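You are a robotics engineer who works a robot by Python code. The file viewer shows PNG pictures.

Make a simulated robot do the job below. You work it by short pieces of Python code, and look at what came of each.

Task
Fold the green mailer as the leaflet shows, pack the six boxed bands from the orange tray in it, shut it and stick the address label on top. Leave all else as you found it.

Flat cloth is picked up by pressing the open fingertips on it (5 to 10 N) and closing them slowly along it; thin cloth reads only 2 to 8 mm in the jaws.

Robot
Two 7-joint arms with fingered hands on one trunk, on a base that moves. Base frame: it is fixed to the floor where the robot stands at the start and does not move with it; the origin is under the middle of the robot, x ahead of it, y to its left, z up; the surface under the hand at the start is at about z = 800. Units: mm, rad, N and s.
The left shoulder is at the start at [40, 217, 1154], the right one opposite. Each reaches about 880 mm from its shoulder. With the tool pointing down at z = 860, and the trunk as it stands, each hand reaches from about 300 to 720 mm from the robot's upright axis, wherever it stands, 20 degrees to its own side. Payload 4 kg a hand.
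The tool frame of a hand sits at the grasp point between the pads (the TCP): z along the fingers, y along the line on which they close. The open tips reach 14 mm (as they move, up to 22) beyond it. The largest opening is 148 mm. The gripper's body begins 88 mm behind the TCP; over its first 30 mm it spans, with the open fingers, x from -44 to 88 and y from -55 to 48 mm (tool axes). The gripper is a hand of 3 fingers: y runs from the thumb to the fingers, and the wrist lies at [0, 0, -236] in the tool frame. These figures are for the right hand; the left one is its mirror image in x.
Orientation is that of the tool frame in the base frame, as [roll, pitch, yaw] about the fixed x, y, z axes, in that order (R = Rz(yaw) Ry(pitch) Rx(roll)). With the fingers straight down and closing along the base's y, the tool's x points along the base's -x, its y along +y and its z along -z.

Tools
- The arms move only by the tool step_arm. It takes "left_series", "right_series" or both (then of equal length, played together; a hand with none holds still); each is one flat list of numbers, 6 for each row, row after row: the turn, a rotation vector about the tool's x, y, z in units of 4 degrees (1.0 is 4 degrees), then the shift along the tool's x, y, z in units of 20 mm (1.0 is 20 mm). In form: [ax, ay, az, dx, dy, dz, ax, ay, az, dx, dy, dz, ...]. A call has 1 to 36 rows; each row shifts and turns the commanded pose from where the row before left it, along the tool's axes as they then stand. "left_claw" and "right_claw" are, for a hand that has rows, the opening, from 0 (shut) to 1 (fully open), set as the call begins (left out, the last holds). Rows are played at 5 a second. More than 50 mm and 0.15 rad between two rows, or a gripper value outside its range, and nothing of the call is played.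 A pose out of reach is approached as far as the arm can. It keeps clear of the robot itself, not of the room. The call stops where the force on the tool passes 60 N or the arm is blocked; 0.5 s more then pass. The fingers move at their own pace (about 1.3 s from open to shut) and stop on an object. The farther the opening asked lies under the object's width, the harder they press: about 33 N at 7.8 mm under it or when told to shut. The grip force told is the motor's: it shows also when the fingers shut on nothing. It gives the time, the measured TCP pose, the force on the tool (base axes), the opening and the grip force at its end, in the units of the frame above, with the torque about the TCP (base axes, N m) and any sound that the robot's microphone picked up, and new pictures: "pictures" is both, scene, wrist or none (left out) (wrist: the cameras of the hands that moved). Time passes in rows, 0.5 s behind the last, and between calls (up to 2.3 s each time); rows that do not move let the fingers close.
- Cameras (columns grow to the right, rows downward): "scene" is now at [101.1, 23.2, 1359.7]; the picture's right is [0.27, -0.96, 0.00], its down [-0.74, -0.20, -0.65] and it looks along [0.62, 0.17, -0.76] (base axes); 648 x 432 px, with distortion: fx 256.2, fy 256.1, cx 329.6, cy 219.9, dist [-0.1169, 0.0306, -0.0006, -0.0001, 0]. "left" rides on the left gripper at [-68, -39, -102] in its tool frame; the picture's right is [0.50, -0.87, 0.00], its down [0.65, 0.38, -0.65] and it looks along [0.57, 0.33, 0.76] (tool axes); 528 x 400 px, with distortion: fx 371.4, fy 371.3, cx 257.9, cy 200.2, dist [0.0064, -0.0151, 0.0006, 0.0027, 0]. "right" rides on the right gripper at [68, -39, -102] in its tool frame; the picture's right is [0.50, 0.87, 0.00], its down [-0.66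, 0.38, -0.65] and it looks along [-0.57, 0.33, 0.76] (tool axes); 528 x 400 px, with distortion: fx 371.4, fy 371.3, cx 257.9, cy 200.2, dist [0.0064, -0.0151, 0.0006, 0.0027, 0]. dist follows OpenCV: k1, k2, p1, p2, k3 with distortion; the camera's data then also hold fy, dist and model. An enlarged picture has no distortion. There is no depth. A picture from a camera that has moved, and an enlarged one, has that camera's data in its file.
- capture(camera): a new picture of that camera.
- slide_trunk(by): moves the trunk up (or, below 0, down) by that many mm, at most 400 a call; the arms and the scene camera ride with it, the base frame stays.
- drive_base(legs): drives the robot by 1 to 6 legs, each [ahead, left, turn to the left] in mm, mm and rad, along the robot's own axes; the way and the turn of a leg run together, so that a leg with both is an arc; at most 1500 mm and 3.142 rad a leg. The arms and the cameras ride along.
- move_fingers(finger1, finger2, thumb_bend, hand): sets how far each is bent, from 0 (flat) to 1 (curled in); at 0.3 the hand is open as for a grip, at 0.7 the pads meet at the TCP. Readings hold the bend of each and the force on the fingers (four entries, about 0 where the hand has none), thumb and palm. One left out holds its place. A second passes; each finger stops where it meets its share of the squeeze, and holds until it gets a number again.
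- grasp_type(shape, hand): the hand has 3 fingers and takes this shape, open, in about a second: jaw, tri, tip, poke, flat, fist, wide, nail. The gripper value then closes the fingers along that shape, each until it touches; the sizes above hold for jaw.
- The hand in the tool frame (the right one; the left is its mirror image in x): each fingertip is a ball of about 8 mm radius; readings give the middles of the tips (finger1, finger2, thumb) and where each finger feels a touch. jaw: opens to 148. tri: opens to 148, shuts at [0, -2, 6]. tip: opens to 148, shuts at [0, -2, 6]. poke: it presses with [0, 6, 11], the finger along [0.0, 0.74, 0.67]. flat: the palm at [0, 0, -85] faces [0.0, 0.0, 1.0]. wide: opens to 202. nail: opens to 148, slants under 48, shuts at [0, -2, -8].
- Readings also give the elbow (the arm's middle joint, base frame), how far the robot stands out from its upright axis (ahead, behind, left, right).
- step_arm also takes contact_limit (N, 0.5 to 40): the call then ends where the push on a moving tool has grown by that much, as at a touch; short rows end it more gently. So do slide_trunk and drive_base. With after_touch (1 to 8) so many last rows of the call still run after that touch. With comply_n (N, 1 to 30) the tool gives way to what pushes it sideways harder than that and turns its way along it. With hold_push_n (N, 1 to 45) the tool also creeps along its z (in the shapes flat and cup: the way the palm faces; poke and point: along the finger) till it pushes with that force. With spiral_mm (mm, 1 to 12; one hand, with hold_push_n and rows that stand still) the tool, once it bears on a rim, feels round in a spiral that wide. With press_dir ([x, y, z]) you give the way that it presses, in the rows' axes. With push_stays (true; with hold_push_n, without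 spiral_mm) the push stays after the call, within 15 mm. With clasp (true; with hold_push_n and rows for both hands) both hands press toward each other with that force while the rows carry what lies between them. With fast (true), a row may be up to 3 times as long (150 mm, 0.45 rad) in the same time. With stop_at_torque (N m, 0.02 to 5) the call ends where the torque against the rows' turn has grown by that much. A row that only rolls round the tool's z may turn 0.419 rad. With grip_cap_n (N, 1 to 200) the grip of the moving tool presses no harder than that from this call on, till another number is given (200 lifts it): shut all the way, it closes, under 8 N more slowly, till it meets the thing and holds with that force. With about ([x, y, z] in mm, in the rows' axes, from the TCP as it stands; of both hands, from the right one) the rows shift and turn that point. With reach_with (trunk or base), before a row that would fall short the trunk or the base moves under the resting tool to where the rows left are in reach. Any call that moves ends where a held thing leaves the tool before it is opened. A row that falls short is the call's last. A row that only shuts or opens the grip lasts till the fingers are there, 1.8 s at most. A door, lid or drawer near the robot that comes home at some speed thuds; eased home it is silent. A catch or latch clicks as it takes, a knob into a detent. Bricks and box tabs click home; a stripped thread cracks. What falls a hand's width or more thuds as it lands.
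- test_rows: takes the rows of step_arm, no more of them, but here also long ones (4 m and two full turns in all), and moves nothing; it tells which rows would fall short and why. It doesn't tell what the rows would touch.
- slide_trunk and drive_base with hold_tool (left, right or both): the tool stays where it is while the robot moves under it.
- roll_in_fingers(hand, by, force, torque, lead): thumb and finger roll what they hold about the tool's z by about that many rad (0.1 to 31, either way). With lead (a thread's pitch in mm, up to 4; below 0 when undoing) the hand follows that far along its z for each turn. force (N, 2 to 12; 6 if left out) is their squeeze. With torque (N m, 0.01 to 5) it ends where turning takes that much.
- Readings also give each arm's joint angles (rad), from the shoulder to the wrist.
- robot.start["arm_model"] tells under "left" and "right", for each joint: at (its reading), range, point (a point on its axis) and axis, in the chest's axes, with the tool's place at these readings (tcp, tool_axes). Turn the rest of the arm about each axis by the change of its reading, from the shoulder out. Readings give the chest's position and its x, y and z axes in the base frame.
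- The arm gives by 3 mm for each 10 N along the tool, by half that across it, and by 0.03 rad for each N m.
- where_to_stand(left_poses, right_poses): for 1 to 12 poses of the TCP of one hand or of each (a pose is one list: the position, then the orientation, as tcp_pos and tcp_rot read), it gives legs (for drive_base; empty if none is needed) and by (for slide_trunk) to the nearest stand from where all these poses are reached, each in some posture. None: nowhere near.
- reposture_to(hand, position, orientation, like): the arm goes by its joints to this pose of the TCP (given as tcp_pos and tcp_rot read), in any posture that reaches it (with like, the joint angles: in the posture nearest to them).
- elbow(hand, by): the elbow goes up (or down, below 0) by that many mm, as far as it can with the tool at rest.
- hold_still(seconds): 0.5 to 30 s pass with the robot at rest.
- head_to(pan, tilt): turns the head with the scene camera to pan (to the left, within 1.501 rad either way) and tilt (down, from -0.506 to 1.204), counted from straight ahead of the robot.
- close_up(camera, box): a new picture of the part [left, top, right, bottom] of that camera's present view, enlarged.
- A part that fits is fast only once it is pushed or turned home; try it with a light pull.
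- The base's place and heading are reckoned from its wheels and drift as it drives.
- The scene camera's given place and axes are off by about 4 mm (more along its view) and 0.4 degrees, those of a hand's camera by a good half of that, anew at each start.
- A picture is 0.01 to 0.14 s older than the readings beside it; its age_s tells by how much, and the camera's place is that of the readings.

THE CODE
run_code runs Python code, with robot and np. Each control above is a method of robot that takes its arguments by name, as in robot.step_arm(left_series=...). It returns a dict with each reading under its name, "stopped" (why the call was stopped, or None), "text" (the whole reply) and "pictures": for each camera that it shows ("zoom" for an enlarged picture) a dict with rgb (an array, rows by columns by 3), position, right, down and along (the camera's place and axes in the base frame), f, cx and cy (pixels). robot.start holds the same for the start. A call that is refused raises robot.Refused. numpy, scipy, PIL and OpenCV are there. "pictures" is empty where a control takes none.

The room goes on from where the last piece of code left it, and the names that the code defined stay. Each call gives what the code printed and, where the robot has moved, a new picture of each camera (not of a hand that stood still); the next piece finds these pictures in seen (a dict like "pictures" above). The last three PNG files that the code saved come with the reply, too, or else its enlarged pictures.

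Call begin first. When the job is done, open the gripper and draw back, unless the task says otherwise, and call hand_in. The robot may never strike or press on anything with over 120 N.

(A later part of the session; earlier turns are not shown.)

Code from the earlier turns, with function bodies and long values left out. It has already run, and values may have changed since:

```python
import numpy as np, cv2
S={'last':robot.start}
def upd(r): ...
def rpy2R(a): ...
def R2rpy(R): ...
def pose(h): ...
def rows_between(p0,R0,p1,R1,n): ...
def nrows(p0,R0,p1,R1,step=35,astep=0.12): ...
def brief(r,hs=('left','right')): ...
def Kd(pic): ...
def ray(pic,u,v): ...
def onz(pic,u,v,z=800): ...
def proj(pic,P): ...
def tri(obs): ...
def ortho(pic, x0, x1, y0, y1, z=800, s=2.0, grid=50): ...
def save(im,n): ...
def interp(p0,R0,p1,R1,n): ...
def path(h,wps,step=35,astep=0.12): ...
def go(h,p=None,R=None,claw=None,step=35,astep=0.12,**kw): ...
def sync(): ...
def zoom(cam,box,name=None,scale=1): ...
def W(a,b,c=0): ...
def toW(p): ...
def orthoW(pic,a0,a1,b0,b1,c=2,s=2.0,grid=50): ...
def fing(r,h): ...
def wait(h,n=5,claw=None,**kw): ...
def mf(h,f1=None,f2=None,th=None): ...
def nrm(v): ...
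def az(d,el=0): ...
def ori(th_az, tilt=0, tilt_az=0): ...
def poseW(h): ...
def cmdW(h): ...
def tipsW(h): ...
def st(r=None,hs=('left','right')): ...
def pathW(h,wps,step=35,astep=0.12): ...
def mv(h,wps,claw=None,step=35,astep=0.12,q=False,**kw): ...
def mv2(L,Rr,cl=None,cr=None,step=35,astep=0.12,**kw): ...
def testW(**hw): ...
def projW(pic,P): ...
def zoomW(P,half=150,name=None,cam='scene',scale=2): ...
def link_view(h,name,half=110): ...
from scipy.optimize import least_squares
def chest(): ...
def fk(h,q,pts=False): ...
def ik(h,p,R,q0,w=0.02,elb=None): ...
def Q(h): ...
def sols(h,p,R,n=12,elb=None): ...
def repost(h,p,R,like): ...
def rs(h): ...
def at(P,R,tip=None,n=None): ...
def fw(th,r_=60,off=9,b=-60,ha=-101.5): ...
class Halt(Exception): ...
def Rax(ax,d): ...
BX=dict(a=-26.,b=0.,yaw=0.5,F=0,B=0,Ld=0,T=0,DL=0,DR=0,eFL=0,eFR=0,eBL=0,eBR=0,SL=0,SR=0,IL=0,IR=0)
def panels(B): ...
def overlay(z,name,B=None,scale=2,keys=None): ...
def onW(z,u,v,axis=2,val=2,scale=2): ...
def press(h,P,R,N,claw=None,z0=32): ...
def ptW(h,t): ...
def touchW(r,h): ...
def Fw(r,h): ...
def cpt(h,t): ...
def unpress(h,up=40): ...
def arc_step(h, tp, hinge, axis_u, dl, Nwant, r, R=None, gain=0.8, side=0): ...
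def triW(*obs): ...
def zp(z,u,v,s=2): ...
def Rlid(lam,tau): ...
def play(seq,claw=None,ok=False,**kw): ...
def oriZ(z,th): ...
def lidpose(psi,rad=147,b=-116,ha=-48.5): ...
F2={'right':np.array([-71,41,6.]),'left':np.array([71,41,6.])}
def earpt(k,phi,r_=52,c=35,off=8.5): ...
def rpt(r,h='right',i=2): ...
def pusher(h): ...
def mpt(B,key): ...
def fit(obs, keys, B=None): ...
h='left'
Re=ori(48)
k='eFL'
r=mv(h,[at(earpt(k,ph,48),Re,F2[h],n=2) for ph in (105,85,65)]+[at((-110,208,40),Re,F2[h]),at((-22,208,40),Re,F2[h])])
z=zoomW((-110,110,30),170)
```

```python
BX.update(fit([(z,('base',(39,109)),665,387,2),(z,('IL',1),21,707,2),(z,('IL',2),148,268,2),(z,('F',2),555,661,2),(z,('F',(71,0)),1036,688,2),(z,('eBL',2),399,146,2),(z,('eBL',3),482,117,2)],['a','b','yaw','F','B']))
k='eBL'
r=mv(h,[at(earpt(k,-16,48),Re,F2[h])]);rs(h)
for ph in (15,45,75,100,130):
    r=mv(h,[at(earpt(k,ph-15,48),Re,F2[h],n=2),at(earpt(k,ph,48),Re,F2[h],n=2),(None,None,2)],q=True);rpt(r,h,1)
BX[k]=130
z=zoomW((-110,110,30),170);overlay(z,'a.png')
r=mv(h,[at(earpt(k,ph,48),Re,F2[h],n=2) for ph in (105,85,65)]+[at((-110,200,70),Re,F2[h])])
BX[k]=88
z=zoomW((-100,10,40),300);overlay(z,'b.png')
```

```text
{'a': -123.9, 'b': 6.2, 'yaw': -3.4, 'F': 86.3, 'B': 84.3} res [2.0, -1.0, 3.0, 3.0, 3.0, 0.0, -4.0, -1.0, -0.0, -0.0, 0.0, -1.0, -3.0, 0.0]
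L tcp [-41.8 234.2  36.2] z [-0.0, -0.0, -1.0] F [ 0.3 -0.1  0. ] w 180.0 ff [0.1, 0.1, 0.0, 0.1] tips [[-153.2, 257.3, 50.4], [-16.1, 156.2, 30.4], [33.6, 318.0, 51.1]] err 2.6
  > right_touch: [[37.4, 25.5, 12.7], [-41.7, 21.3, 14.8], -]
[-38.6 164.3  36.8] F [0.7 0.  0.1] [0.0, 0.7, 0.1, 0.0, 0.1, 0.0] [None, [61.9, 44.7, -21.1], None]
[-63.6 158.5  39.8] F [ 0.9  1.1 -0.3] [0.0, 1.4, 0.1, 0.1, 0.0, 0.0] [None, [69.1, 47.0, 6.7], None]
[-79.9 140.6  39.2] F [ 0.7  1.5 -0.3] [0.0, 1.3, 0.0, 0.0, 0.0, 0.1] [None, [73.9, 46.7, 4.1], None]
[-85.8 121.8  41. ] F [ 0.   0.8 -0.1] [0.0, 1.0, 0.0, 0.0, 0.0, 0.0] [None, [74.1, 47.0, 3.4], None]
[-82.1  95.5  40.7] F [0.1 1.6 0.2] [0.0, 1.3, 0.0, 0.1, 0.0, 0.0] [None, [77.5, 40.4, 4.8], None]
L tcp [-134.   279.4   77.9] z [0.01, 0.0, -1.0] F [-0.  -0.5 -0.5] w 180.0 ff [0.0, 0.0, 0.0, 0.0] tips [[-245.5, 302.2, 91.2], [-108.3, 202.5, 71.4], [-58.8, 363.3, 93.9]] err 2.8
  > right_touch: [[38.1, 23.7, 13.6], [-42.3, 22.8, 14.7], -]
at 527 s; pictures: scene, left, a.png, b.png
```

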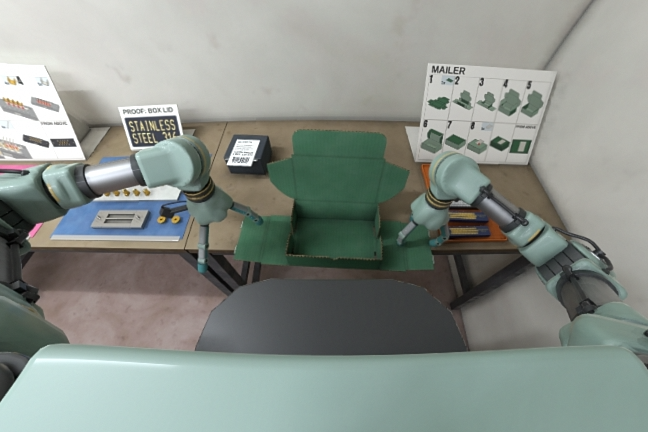

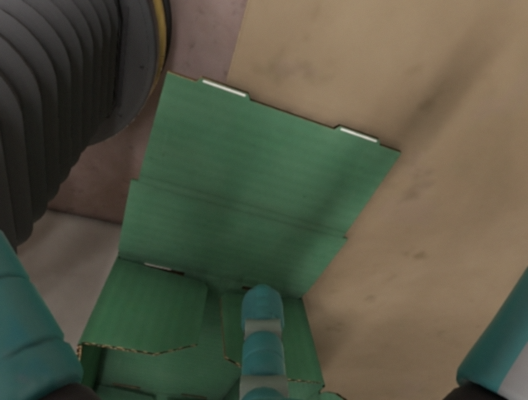

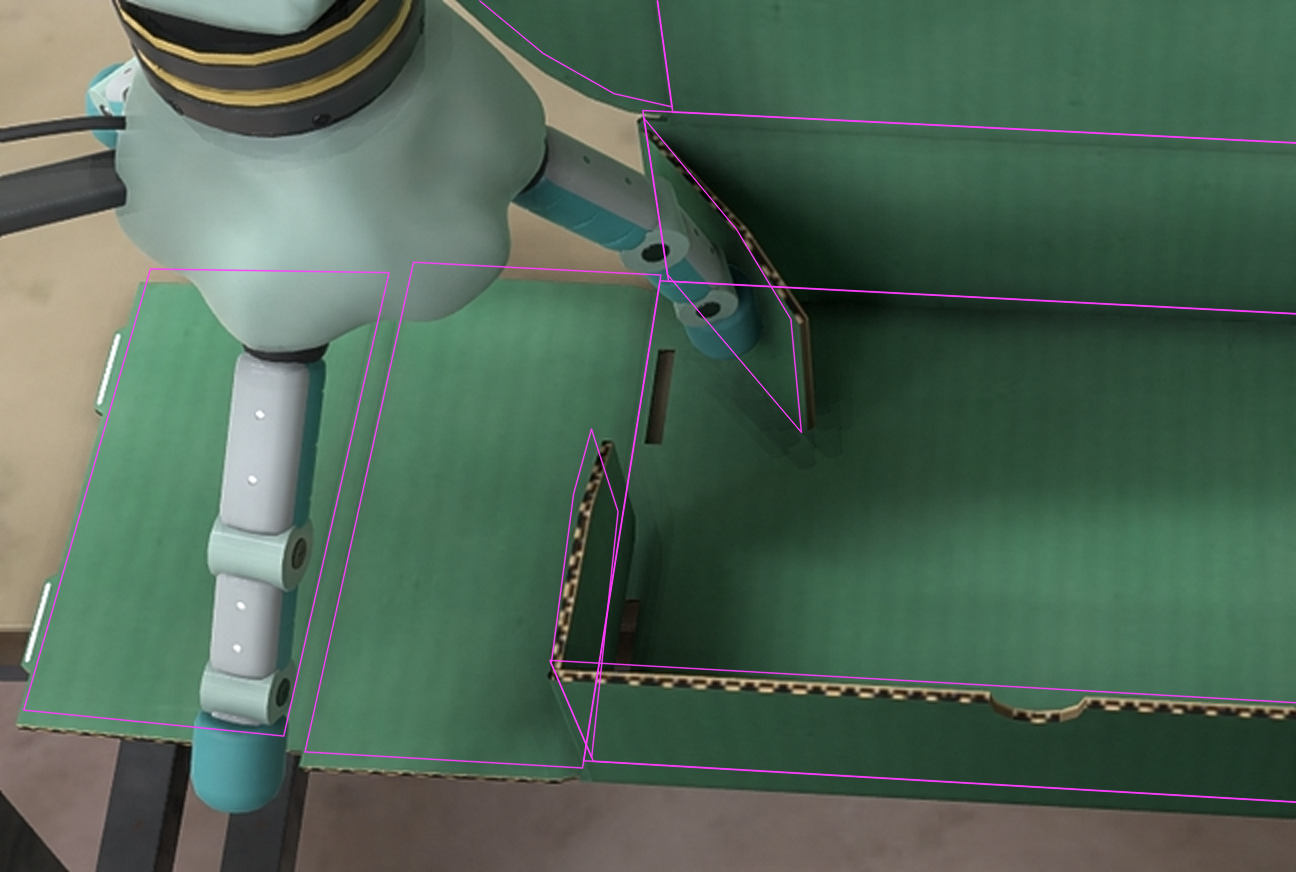

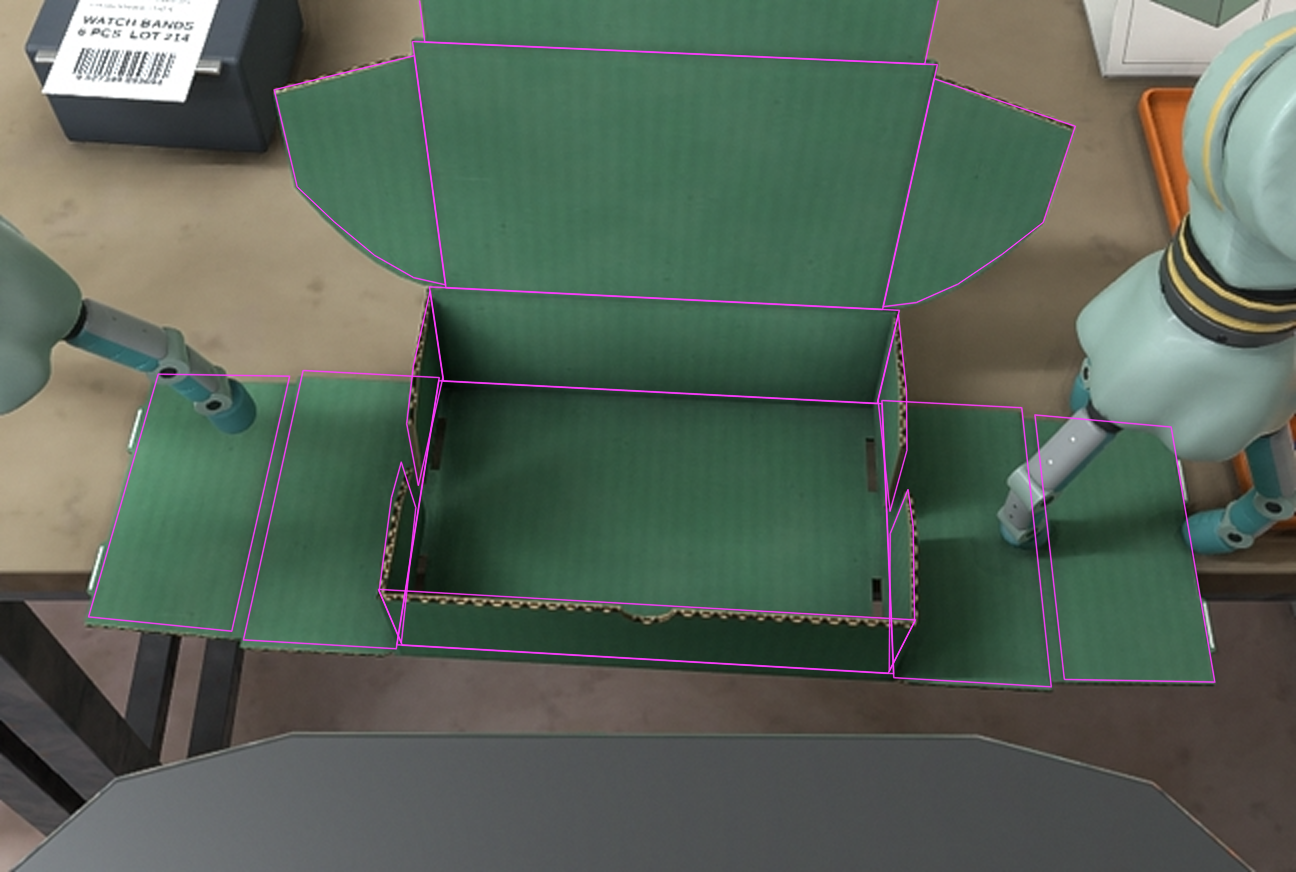

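```python
BX.update(fit([(z,('base',(39,-109)),871,465,2),(z,('IL',1),86,624,2),(z,('IL',2),158,377,2),(z,('IR',1),1214,684,2),(z,('F',2),383,596,2),(z,('F',1),915,624,2),(z,('Ld',2),411,40,2),(z,('Ld',1),937,62,2)],['a','b','yaw','F','B']))
unpress('right',120)
Rhold={'right':ori(-150),'left':ori(150)}
testW(right=[((-120,-200,140),ori(-80)),((-124,-50,140),Rhold['right']),((-124,-50,20),None)])
r=mv('right',[((-120,-200,130),ori(-80)),((-124,-160,130),Rhold['right']),((-124,-48,125),None)],claw=0.45,q=True)
press('right',(-124,-48,20),Rhold['right'],20)
r=mv('left',[((-150,300,120),ori(90))],q=True)
r=upd(robot.grasp_type(shape='jaw',hand='left'));r=upd(robot.hold_still(seconds=0.7))
r=upd(robot.grasp_type(shape='poke',hand='left'));r=upd(robot.hold_still(seconds=1));fing(r,'left');rs('left')
z=zoomW((-110,60,30),300);overlay(z,'b.png')
print(panels(BX)[0]['IL'])
```

```text
{'a': -126.1, 'b': 6.0, 'yaw': -3.2, 'F': 86.1, 'B': 83.4} res [1.0, -1.0, 1.0, -1.0, -2.0, 2.0, 2.0, 0.0, -5.0, -1.0, 2.0, -0.0, 1.0, 0.0, -1.0, 0.0]
every row is in reach
R tcp [-124.9  -47.1   18.8] z [0.01, 0.0, -1.0] F [-1.8 -2.1 18.1] w 64.7 ff [7.3, 7.3, 5.4, 0.0] tips [[-125.2, -6.7, 12.6], [-89.4, -68.2, 12.6], [-160.4, -67.3, 12.5]] err 0.0
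  > right_touch: [[36.0, 18.7, 14.1], [-35.9, 20.4, 14.3], [-0.3, -44.7, 15.0]]
poke [0.78, 0.78, 0.9] [[-16.0, 9.5, -32.9], [16.1, 9.1, -31.8], [1.0, -0.6, 5.8]] 0.0
[[-187.2  203.6    1.5]
 [-180.4  272.3    1.5]
 [ -42.6  264.7    1.5]
 [ -43.4  195.6    1.5]]
at 549 s; pictures: scene, right, left, b.png
```

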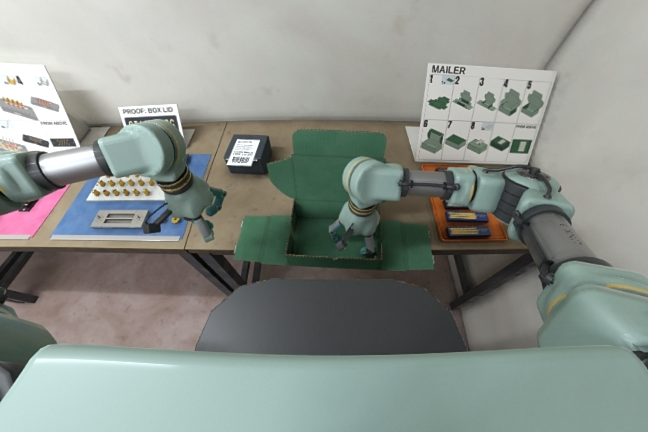

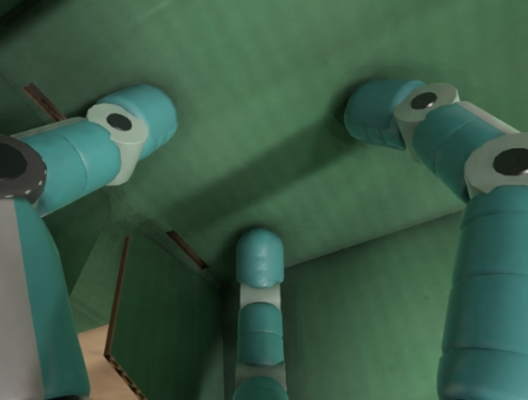

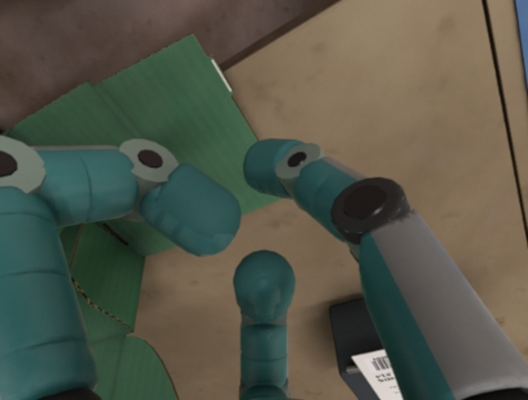

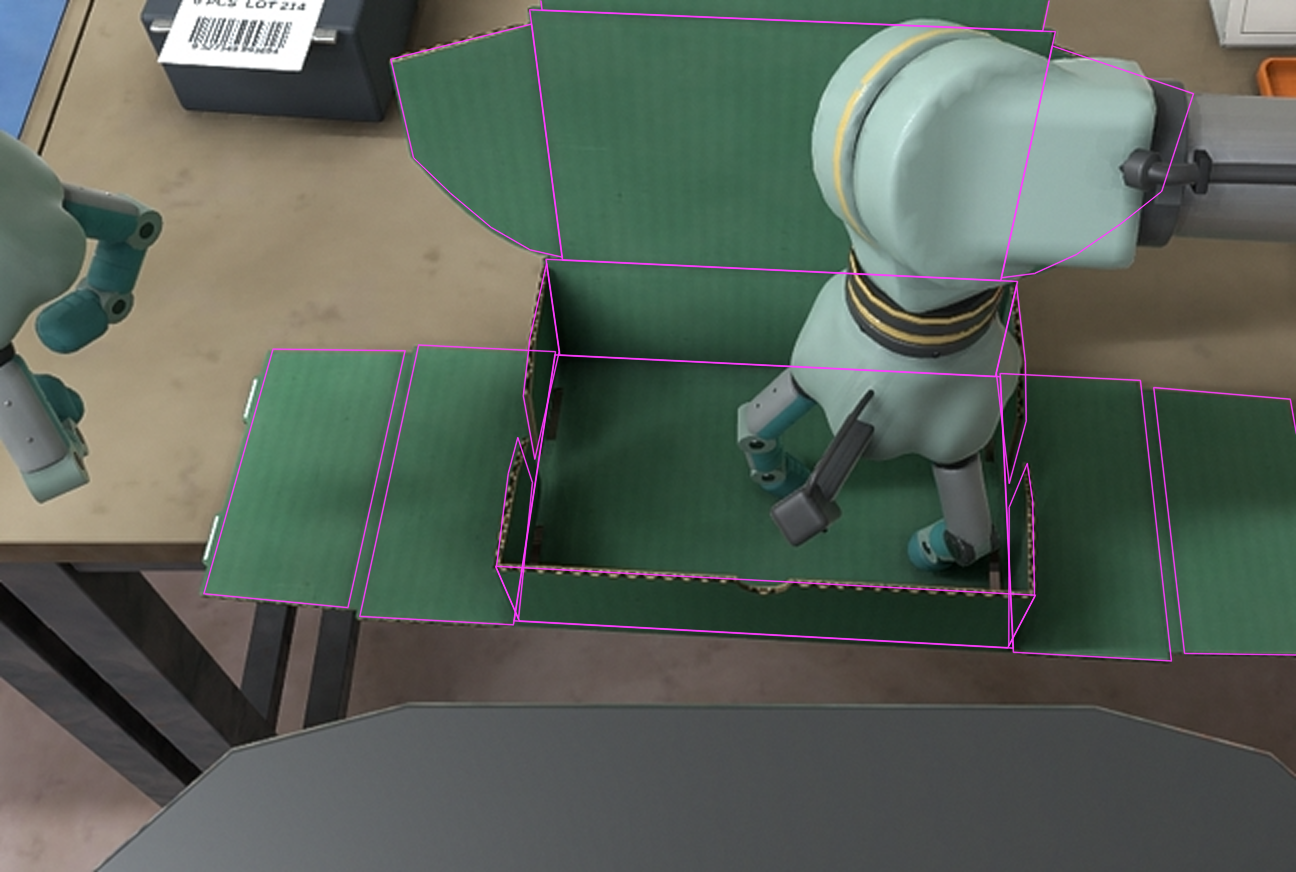

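```python
def sidept(sd,Sa,Ia,r_=57,ar=0,off=8.5,panel='I'):
    B=dict(BX);B['S'+sd]=Sa;B['I'+sd]=Ia;f=panels(B)[1][panel+sd]
    return f[0]+r_*f[1]+ar*f[2]-off*f[3]
h='left';Rk=ori(87,24,-93)
wp=[at((-170,300,40),Rk),at((-170,298,-16),Rk),at((-170,258,-16),Rk)]
testW(left=wp+[at(sidept('L',s,18,ar=-20),Rk) for s in (20,50,90)])
r=mv(h,wp[:2]);rs(h)
r=mv(h,[wp[2]+(5,)],contact_limit=3);assert not r['stopped']
for s,i,ar in ((3,5,-58),(10,12,-50),(25,18,-30),(45,20,-15),(65,20,-10),(80,20,-10)):
    r=mv(h,[at(sidept('L',s,i,ar=ar),Rk,n=4),(None,None,2)],q=True);rpt(r,h)
BX.update(SL=80,IL=20)
z=zoomW((-110,110,60),220);overlay(z,'b.png')
```

```text
every row is in reach
L tcp [-172.2  299.6  -11.1] z [-0.02, -0.4, -0.91] F [-0.6 -0.7  0.3] w 0.0 ff [0.0, 0.0, 0.0, 0.0] tips [[-187.9, 305.0, 22.9], [-155.8, 303.3, 21.6], [-171.3, 297.7, -16.6]] err 2.3
  > right_touch: [[37.3, 20.1, 15.0], [-37.4, 18.7, 15.2], [-0.1, -44.9, 14.5]]
L tcp [-170.   260.1  -10.6] z [-0.02, -0.4, -0.91] F [-0.2 -0.3  0. ] w 0.0 ff [0.0, 0.0, 0.0, 0.1] tips [[-185.6, 265.6, 23.4], [-153.6, 263.9, 22.1], [-169.1, 258.3, -16.1]] err 0.6
  > right_touch: [[37.7, 18.4, 15.0], [-36.2, 19.4, 14.9], [0.5, -45.4, 13.8]]
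[-168.2  261.5    5.2] F [-0.4  0.2 -0.3] [0.1, 0.1, 0.1, 0.0, 0.5, 0.1] None
[-161.1  257.7   28.3] F [-0.5  0.4 -0.6] [0.1, 0.1, 0.1, 0.0, 0.6, 0.0] [None, None, [-0.6, 2.3, -2.6]]
[-142.5  241.9   67.9] F [-0.5  0.6 -1. ] [0.1, 0.0, 0.1, 0.0, 1.2, 0.0] [None, None, [0.1, 5.8, 3.1]]
[-129.1  208.2  106.5] F [-0.3  0.7 -0.4] [0.0, 0.1, 0.0, 0.0, 0.7, 0.0] [None, None, [-0.1, 7.9, 4.9]]
[-128.   167.5  129.8] F [-0.1  0.6 -0.3] [0.0, 0.0, 0.0, 0.0, 0.8, 0.0] [None, None, [0.1, 7.2, 7.9]]
[-128.2  132.1  136.7] F [ 0.1  0.7 -0.3] [0.0, 0.0, 0.0, 0.0, 0.8, 0.0] [None, None, [-0.3, 6.3, 10.3]]
at 562 s; pictures: scene, left, b.png
```

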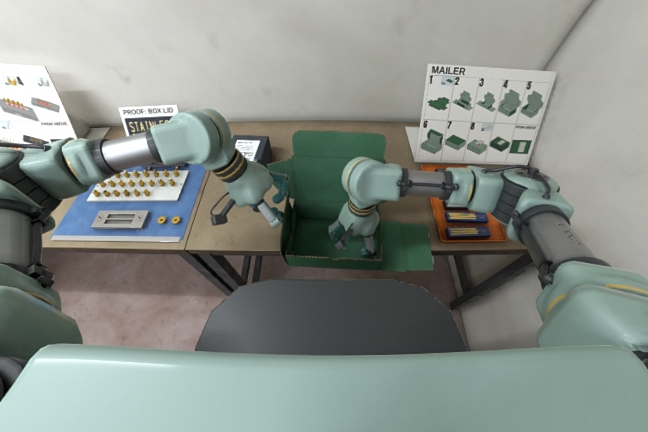

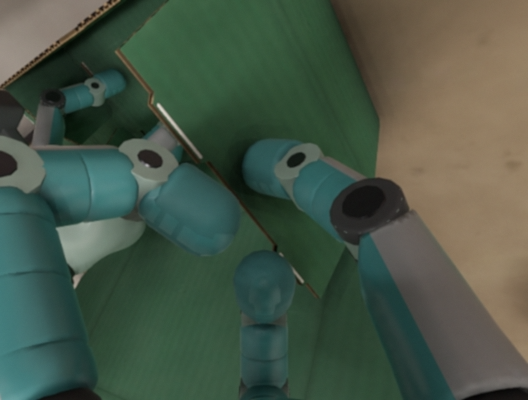

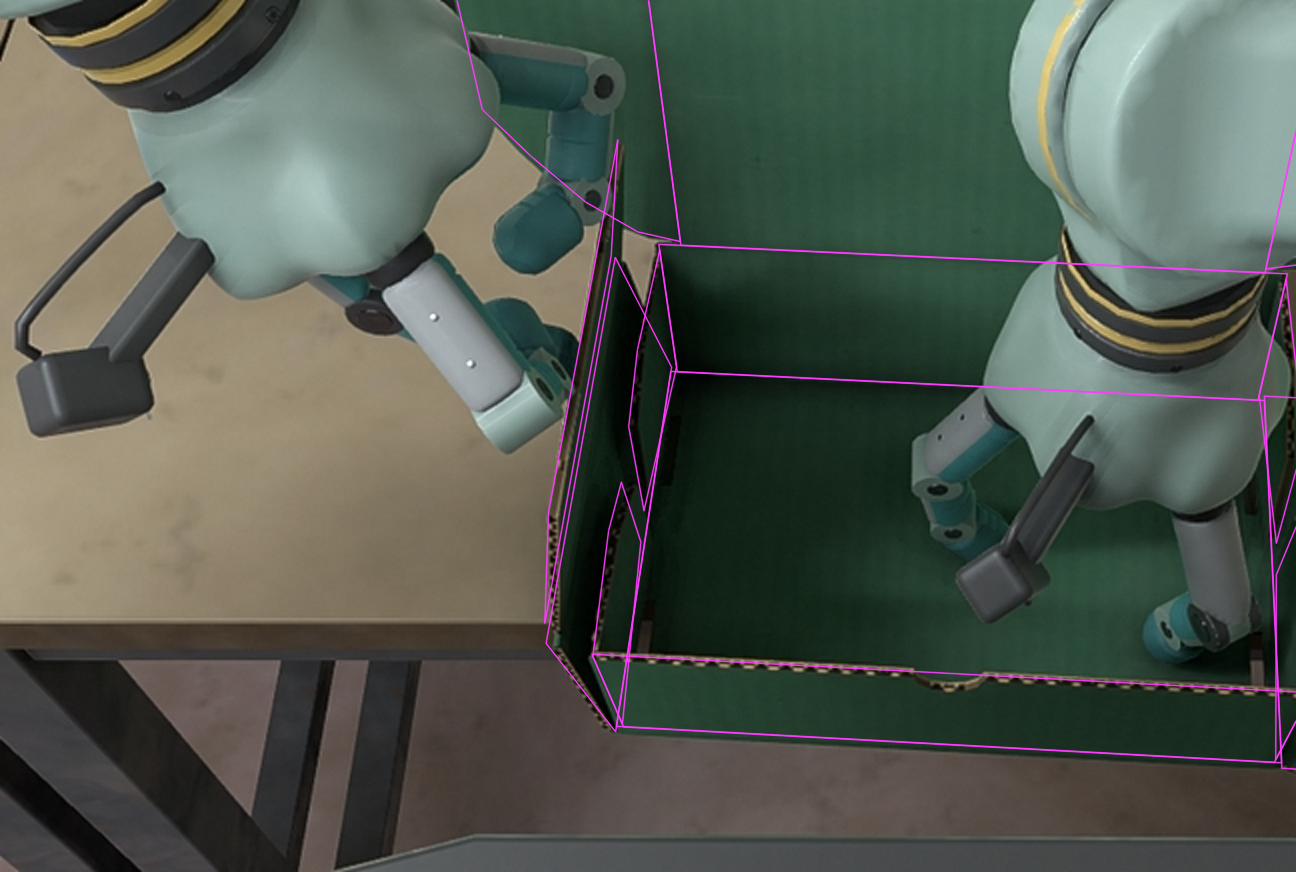

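```python
for s,i,ar in ((90,20,-10),(90,32,-10)):
    r=mv(h,[at(sidept('L',s,i,ar=ar),Rk,n=3),(None,None,2)],q=True);rpt(r,h)
BX.update(SL=90,IL=32)
z=zoomW((-110,110,60),220);overlay(z,'a.png')
r=mv(h,[at(sidept('L',s,i,ar=-10),Rk,n=2) for s,i in ((85,15),(70,8),(55,0),(42,0))]+[at((-130,260,170),ori(90))],q=True)
BX.update(SL=55,IL=3)
z=zoomW((-110,110,60),220);overlay(z,'b.png')
```

```text
[-129.7  108.6  137.1] F [ 0.   1.4 -0.3] [0.0, 0.0, 0.0, 0.1, 1.1, 0.1] [None, None, [2.6, 1.3, 14.1]]
[-130.3   97.1  132.8] F [-0.2  1.9  0.4] [0.1, 0.0, 0.0, 0.0, 1.5, 0.0] [None, None, [0.7, 1.2, 15.3]]
at 568 s; pictures: scene, right, left, a.png, b.png
```

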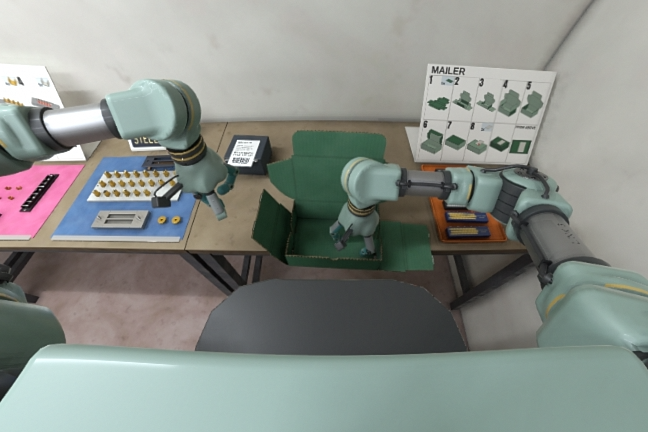

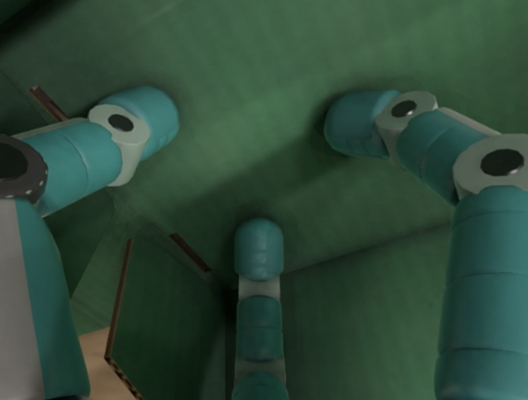

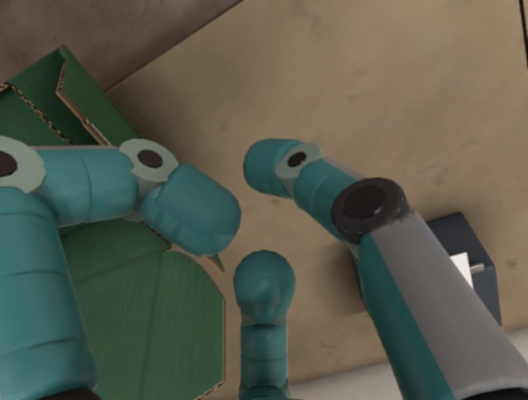

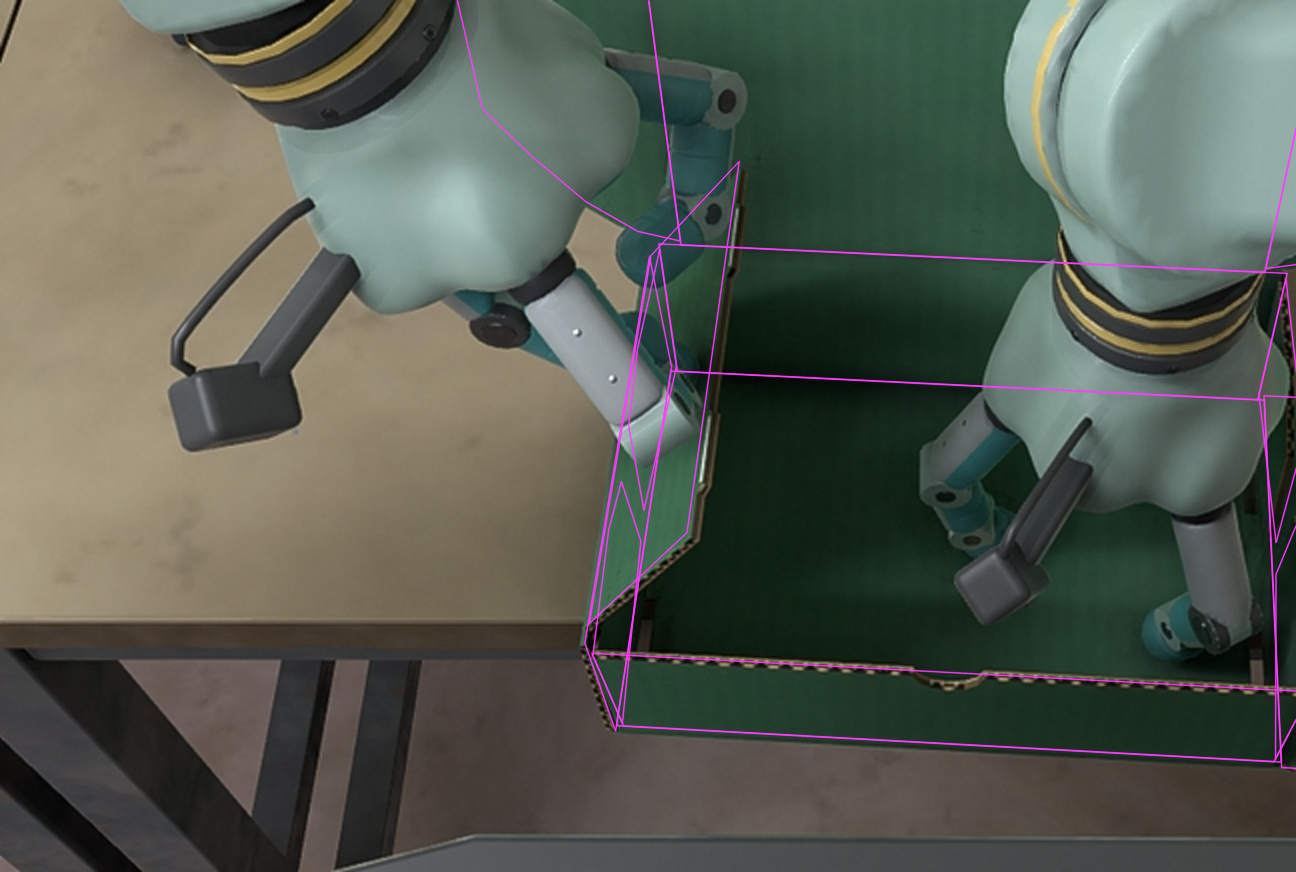

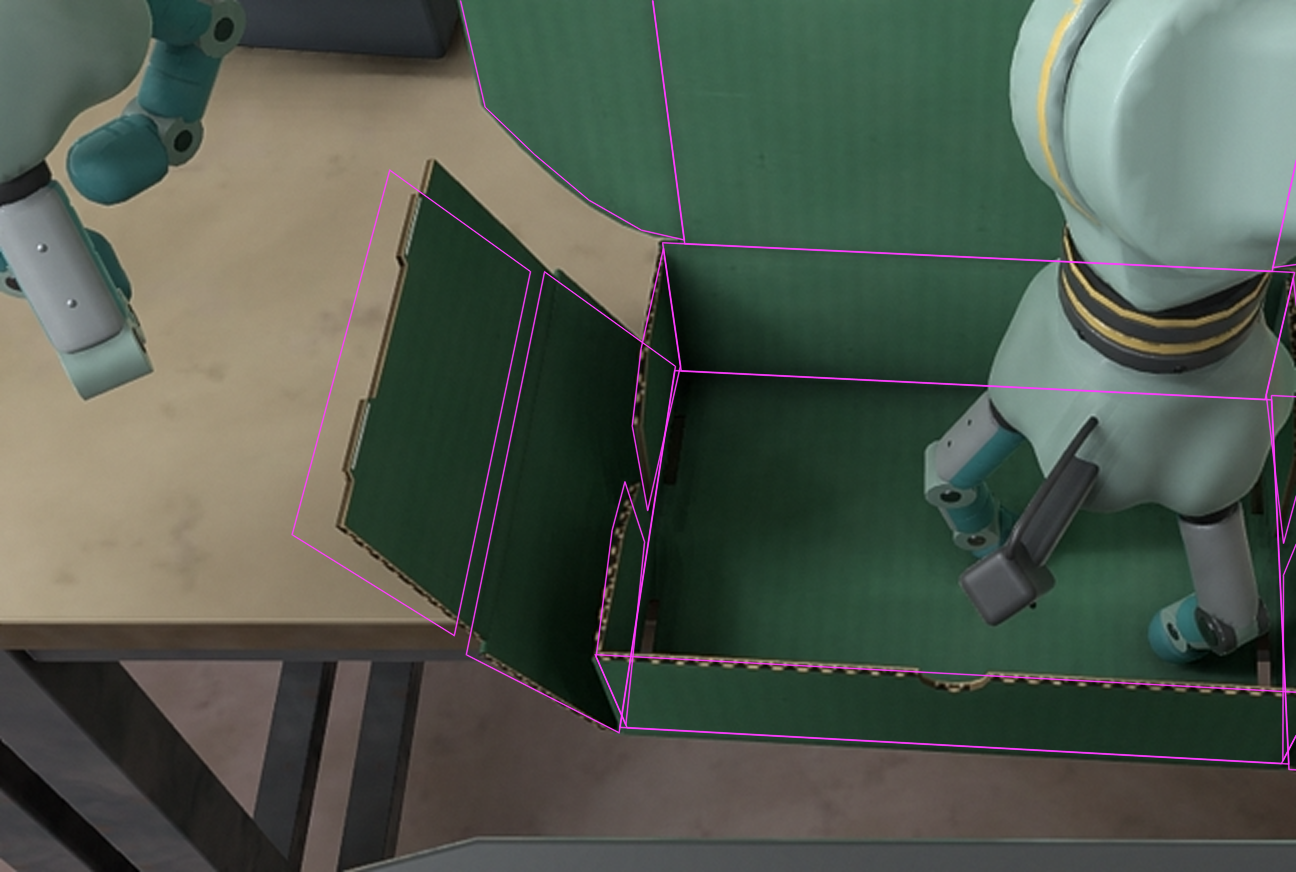

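```python
BX.update(SL=59,IL=8)
unpress('right',110)
r=upd(robot.grasp_type(shape='jaw',hand='left'))
r=mv2([((-135,250,180),ori(150))],[((-150,-290,120),ori(-93))],cl=0.45,cr=1.0)
r=upd(robot.grasp_type(shape='poke',hand='right'))
r=mv('left',[((-124,56,175),None),((-122,56,100),None)],q=True)
press('left',(-122,56,20),Rhold['left'],18)
rs('right');fing(S['last'],'right')
z=zoomW((-110,-60,30),300);overlay(z,'b.png')
print(panels(BX)[0]['IR'])
```

```text
L tcp [-135.7  248.9  181.7] z [-0.0, 0.0, -1.0] F [-0.3  0.4 -0.3] w 65.8 ff [0.0, 0.0, 0.0, 0.1] tips [[-135.7, 208.5, 175.8], [-99.9, 268.8, 175.5], [-170.9, 269.9, 175.9]] err 2.1
R tcp [-149.2 -290.2  118.2] z [-0.0, 0.0, -1.0] F [-0.1  0.1  0.9] w 147.3 ff [0.1, 0.0, 0.0, 0.0] tips [[-217.9, -245.6, 112.3], [-76.0, -253.1, 111.8], [-154.3, -372.6, 111.4]] err 2.0
L tcp [-121.9   53.4   18.1] z [0.01, -0.0, -1.0] F [-0.8  1.4 16.6] w 65.9 ff [8.0, 7.8, 2.9, 0.0] tips [[-121.9, 13.0, 12.4], [-86.3, 74.2, 12.4], [-157.1, 74.4, 11.8]] err 0.0
  > left_touch: [[-34.7, 18.9, 14.9], [35.5, 20.3, 14.6], [-0.1, -44.8, 14.2]]
poke [0.78, 0.78, 0.89] [[16.9, 9.1, -32.7], [-15.3, 9.3, -31.6], [-0.5, -0.2, 6.4]] 0.0
[[-208.7 -183.6    1.5]
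 [-209.6 -252.7    1.5]
 [ -71.8 -260.3    1.5]
 [ -65.  -191.6    1.5]]
at 585 s; pictures: scene, right, left, b.png
```

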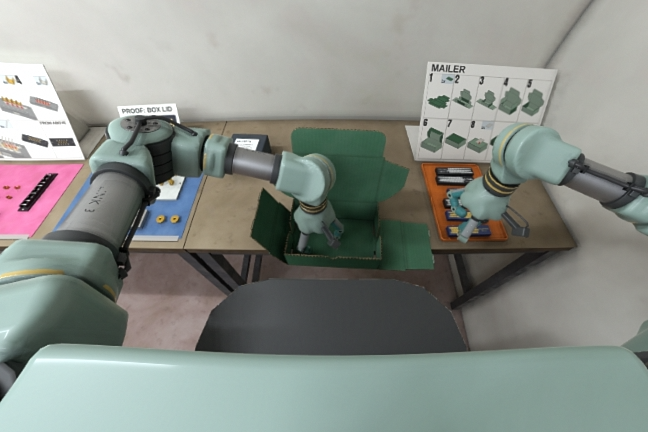

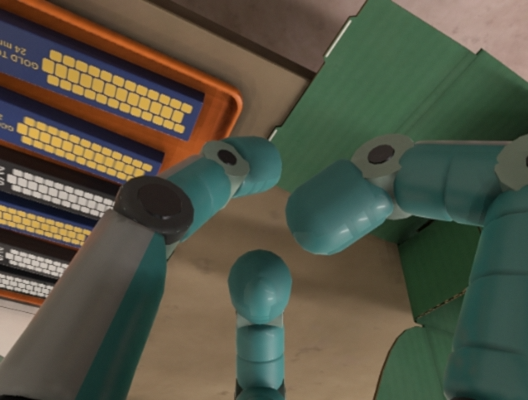

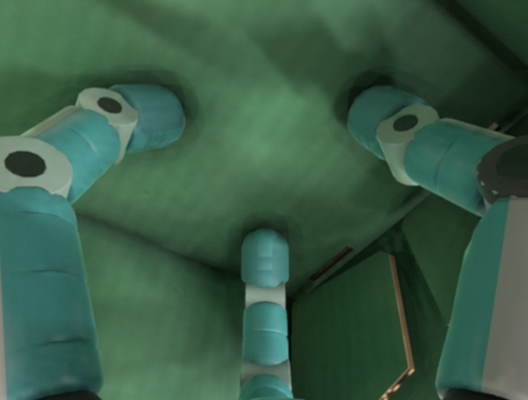

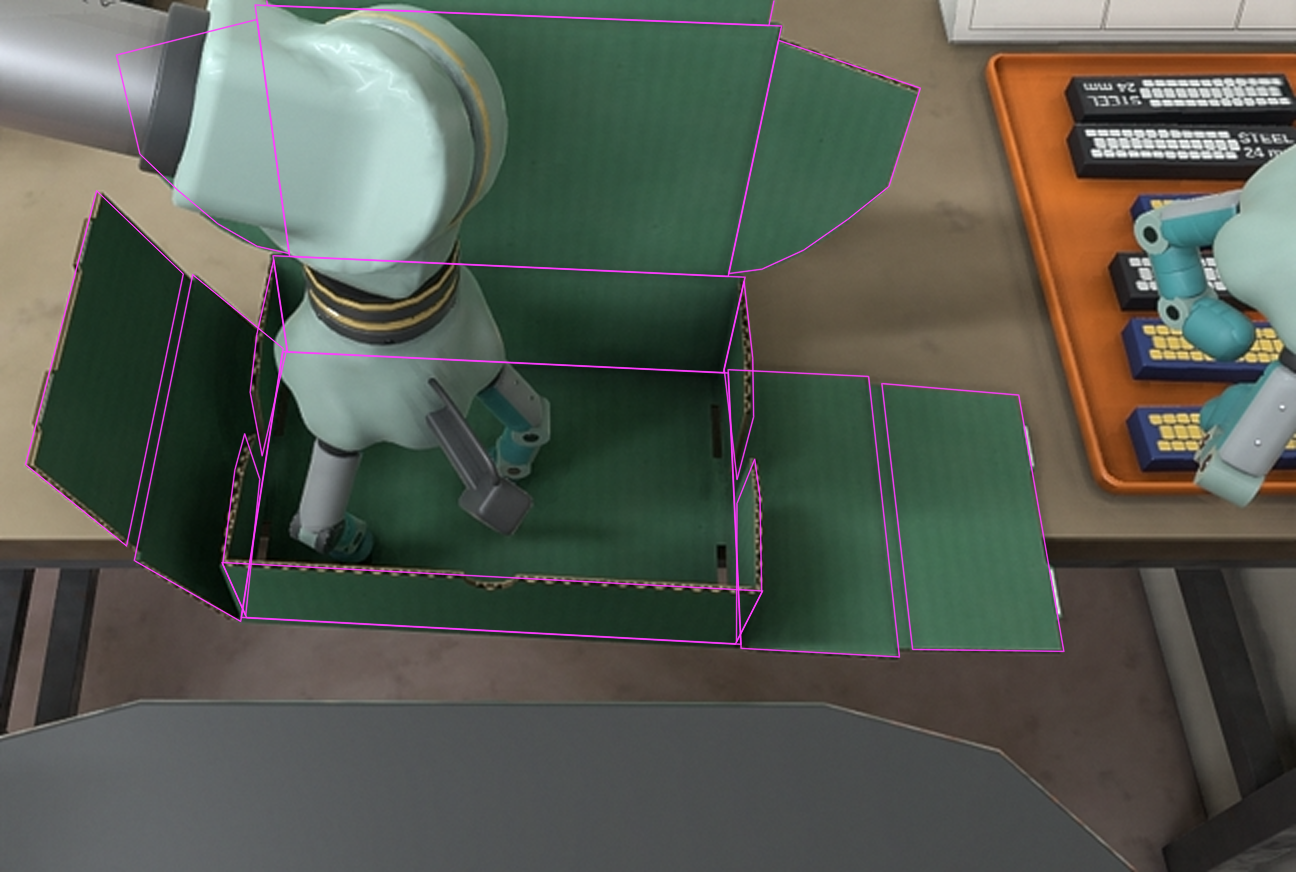

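```python
h='right';Rk=ori(-93,24,87)
wp=[at((-190,-282,60),Rk),at((-190,-282,-16),Rk),at((-190,-241,-16),Rk)]
testW(right=wp+[at(sidept('R',s,18,ar=-20),Rk) for s in (20,50,90)])
r=mv(h,wp[:1],q=True);r=mv(h,[wp[1]+(5,)]);rs(h)
r=mv(h,[wp[2]+(5,)],contact_limit=3);assert not r['stopped']
for s,i,ar in ((3,5,-50),(10,12,-46),(25,18,-30),(45,20,-15),(65,20,-10),(80,20,-10),(90,20,-10),(90,32,-10)):
    r=mv(h,[at(sidept('R',s,i,ar=ar),Rk,n=3),(None,None,1)],q=True);rpt(r,h)
BX.update(SR=90,IR=32)
z=zoomW((-110,-110,60),220);overlay(z,'a.png')
r=mv(h,[at(sidept('R',s,i,ar=-10),Rk,n=2) for s,i in ((85,15),(70,8),(55,0),(45,0))]+[at((-150,-250,170),ori(-90))],q=True)
BX.update(SR=59,IR=8)
z=zoomW((-110,0,60),300);overlay(z,'b.png')
```

```text
every row is in reach
R tcp [-187.9 -284.6  -11.3] z [0.02, 0.4, -0.91] F [0.8 0.  0.7] w 0.0 ff [0.0, 0.0, 0.0, 0.0] tips [[-205.0, -288.6, 22.3], [-172.8, -289.6, 21.3], [-187.3, -282.2, -17.2]] err 1.9
  > left_touch: [[-37.1, 19.5, 15.2], [36.8, 18.6, 15.2], [-0.1, -44.8, 14.9]]
R tcp [-190.1 -244.2  -10.6] z [0.03, 0.4, -0.91] F [ 0.4 -0.5 -0.7] w 0.0 ff [0.1, 0.0, 0.0, 0.0] tips [[-207.5, -248.3, 22.9], [-175.3, -249.2, 22.2], [-189.5, -241.9, -16.5]] err 0.9
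  > left_touch: [[-36.1, 18.7, 14.7], [35.4, 18.7, 15.1], [-0.6, -44.0, 14.2]]
[-190.1 -243.3    4.8] F [ 0.6  0.2 -1.4] [0.1, 0.0, 0.1, 0.1, 0.4, 0.0] [None, None, [0.0, -6.2, -8.8]]
[-185.7 -241.5   28. ] F [-0.  -0.1 -0.3] [0.0, 0.0, 0.0, 0.0, 0.7, 0.0] [None, None, [0.2, 0.0, -3.2]]
[-169.7 -228.2   65.1] F [-0.8 -0.  -2.1] [0.1, 0.1, 0.1, 0.0, 1.0, 0.0] [None, None, [0.5, 6.4, 2.9]]
[-153.9 -196.4  104.7] F [ 0.3 -0.6  0.6] [0.0, 0.1, 0.0, 0.0, 0.9, 0.0] [None, None, [-0.3, 6.4, 4.7]]
[-147.4 -156.2  129.1] F [-0.3 -0.8 -0.4] [0.0, 0.0, 0.0, 0.0, 0.7, 0.1] [None, None, [0.0, 7.2, 7.6]]
[-144.2 -120.8  136.7] F [-0.3 -1.1  0.3] [0.0, 0.0, 0.0, 0.1, 0.7, 0.0] [None, None, [-0.5, 6.5, 10.2]]
[-143.2  -97.9  136.8] F [-0.6 -0.9  0.9] [0.1, 0.0, 0.0, 0.0, 1.2, 0.0] [None, None, [-0.2, 3.6, 10.9]]
[-142.9  -84.9  132.1] F [ 0.7 -3.3  1.2] [0.0, 0.0, 0.0, 0.0, 1.9, 0.0] [None, None, [0.7, 0.8, 15.5]]
at 604 s; pictures: scene, right, a.png, b.png
```

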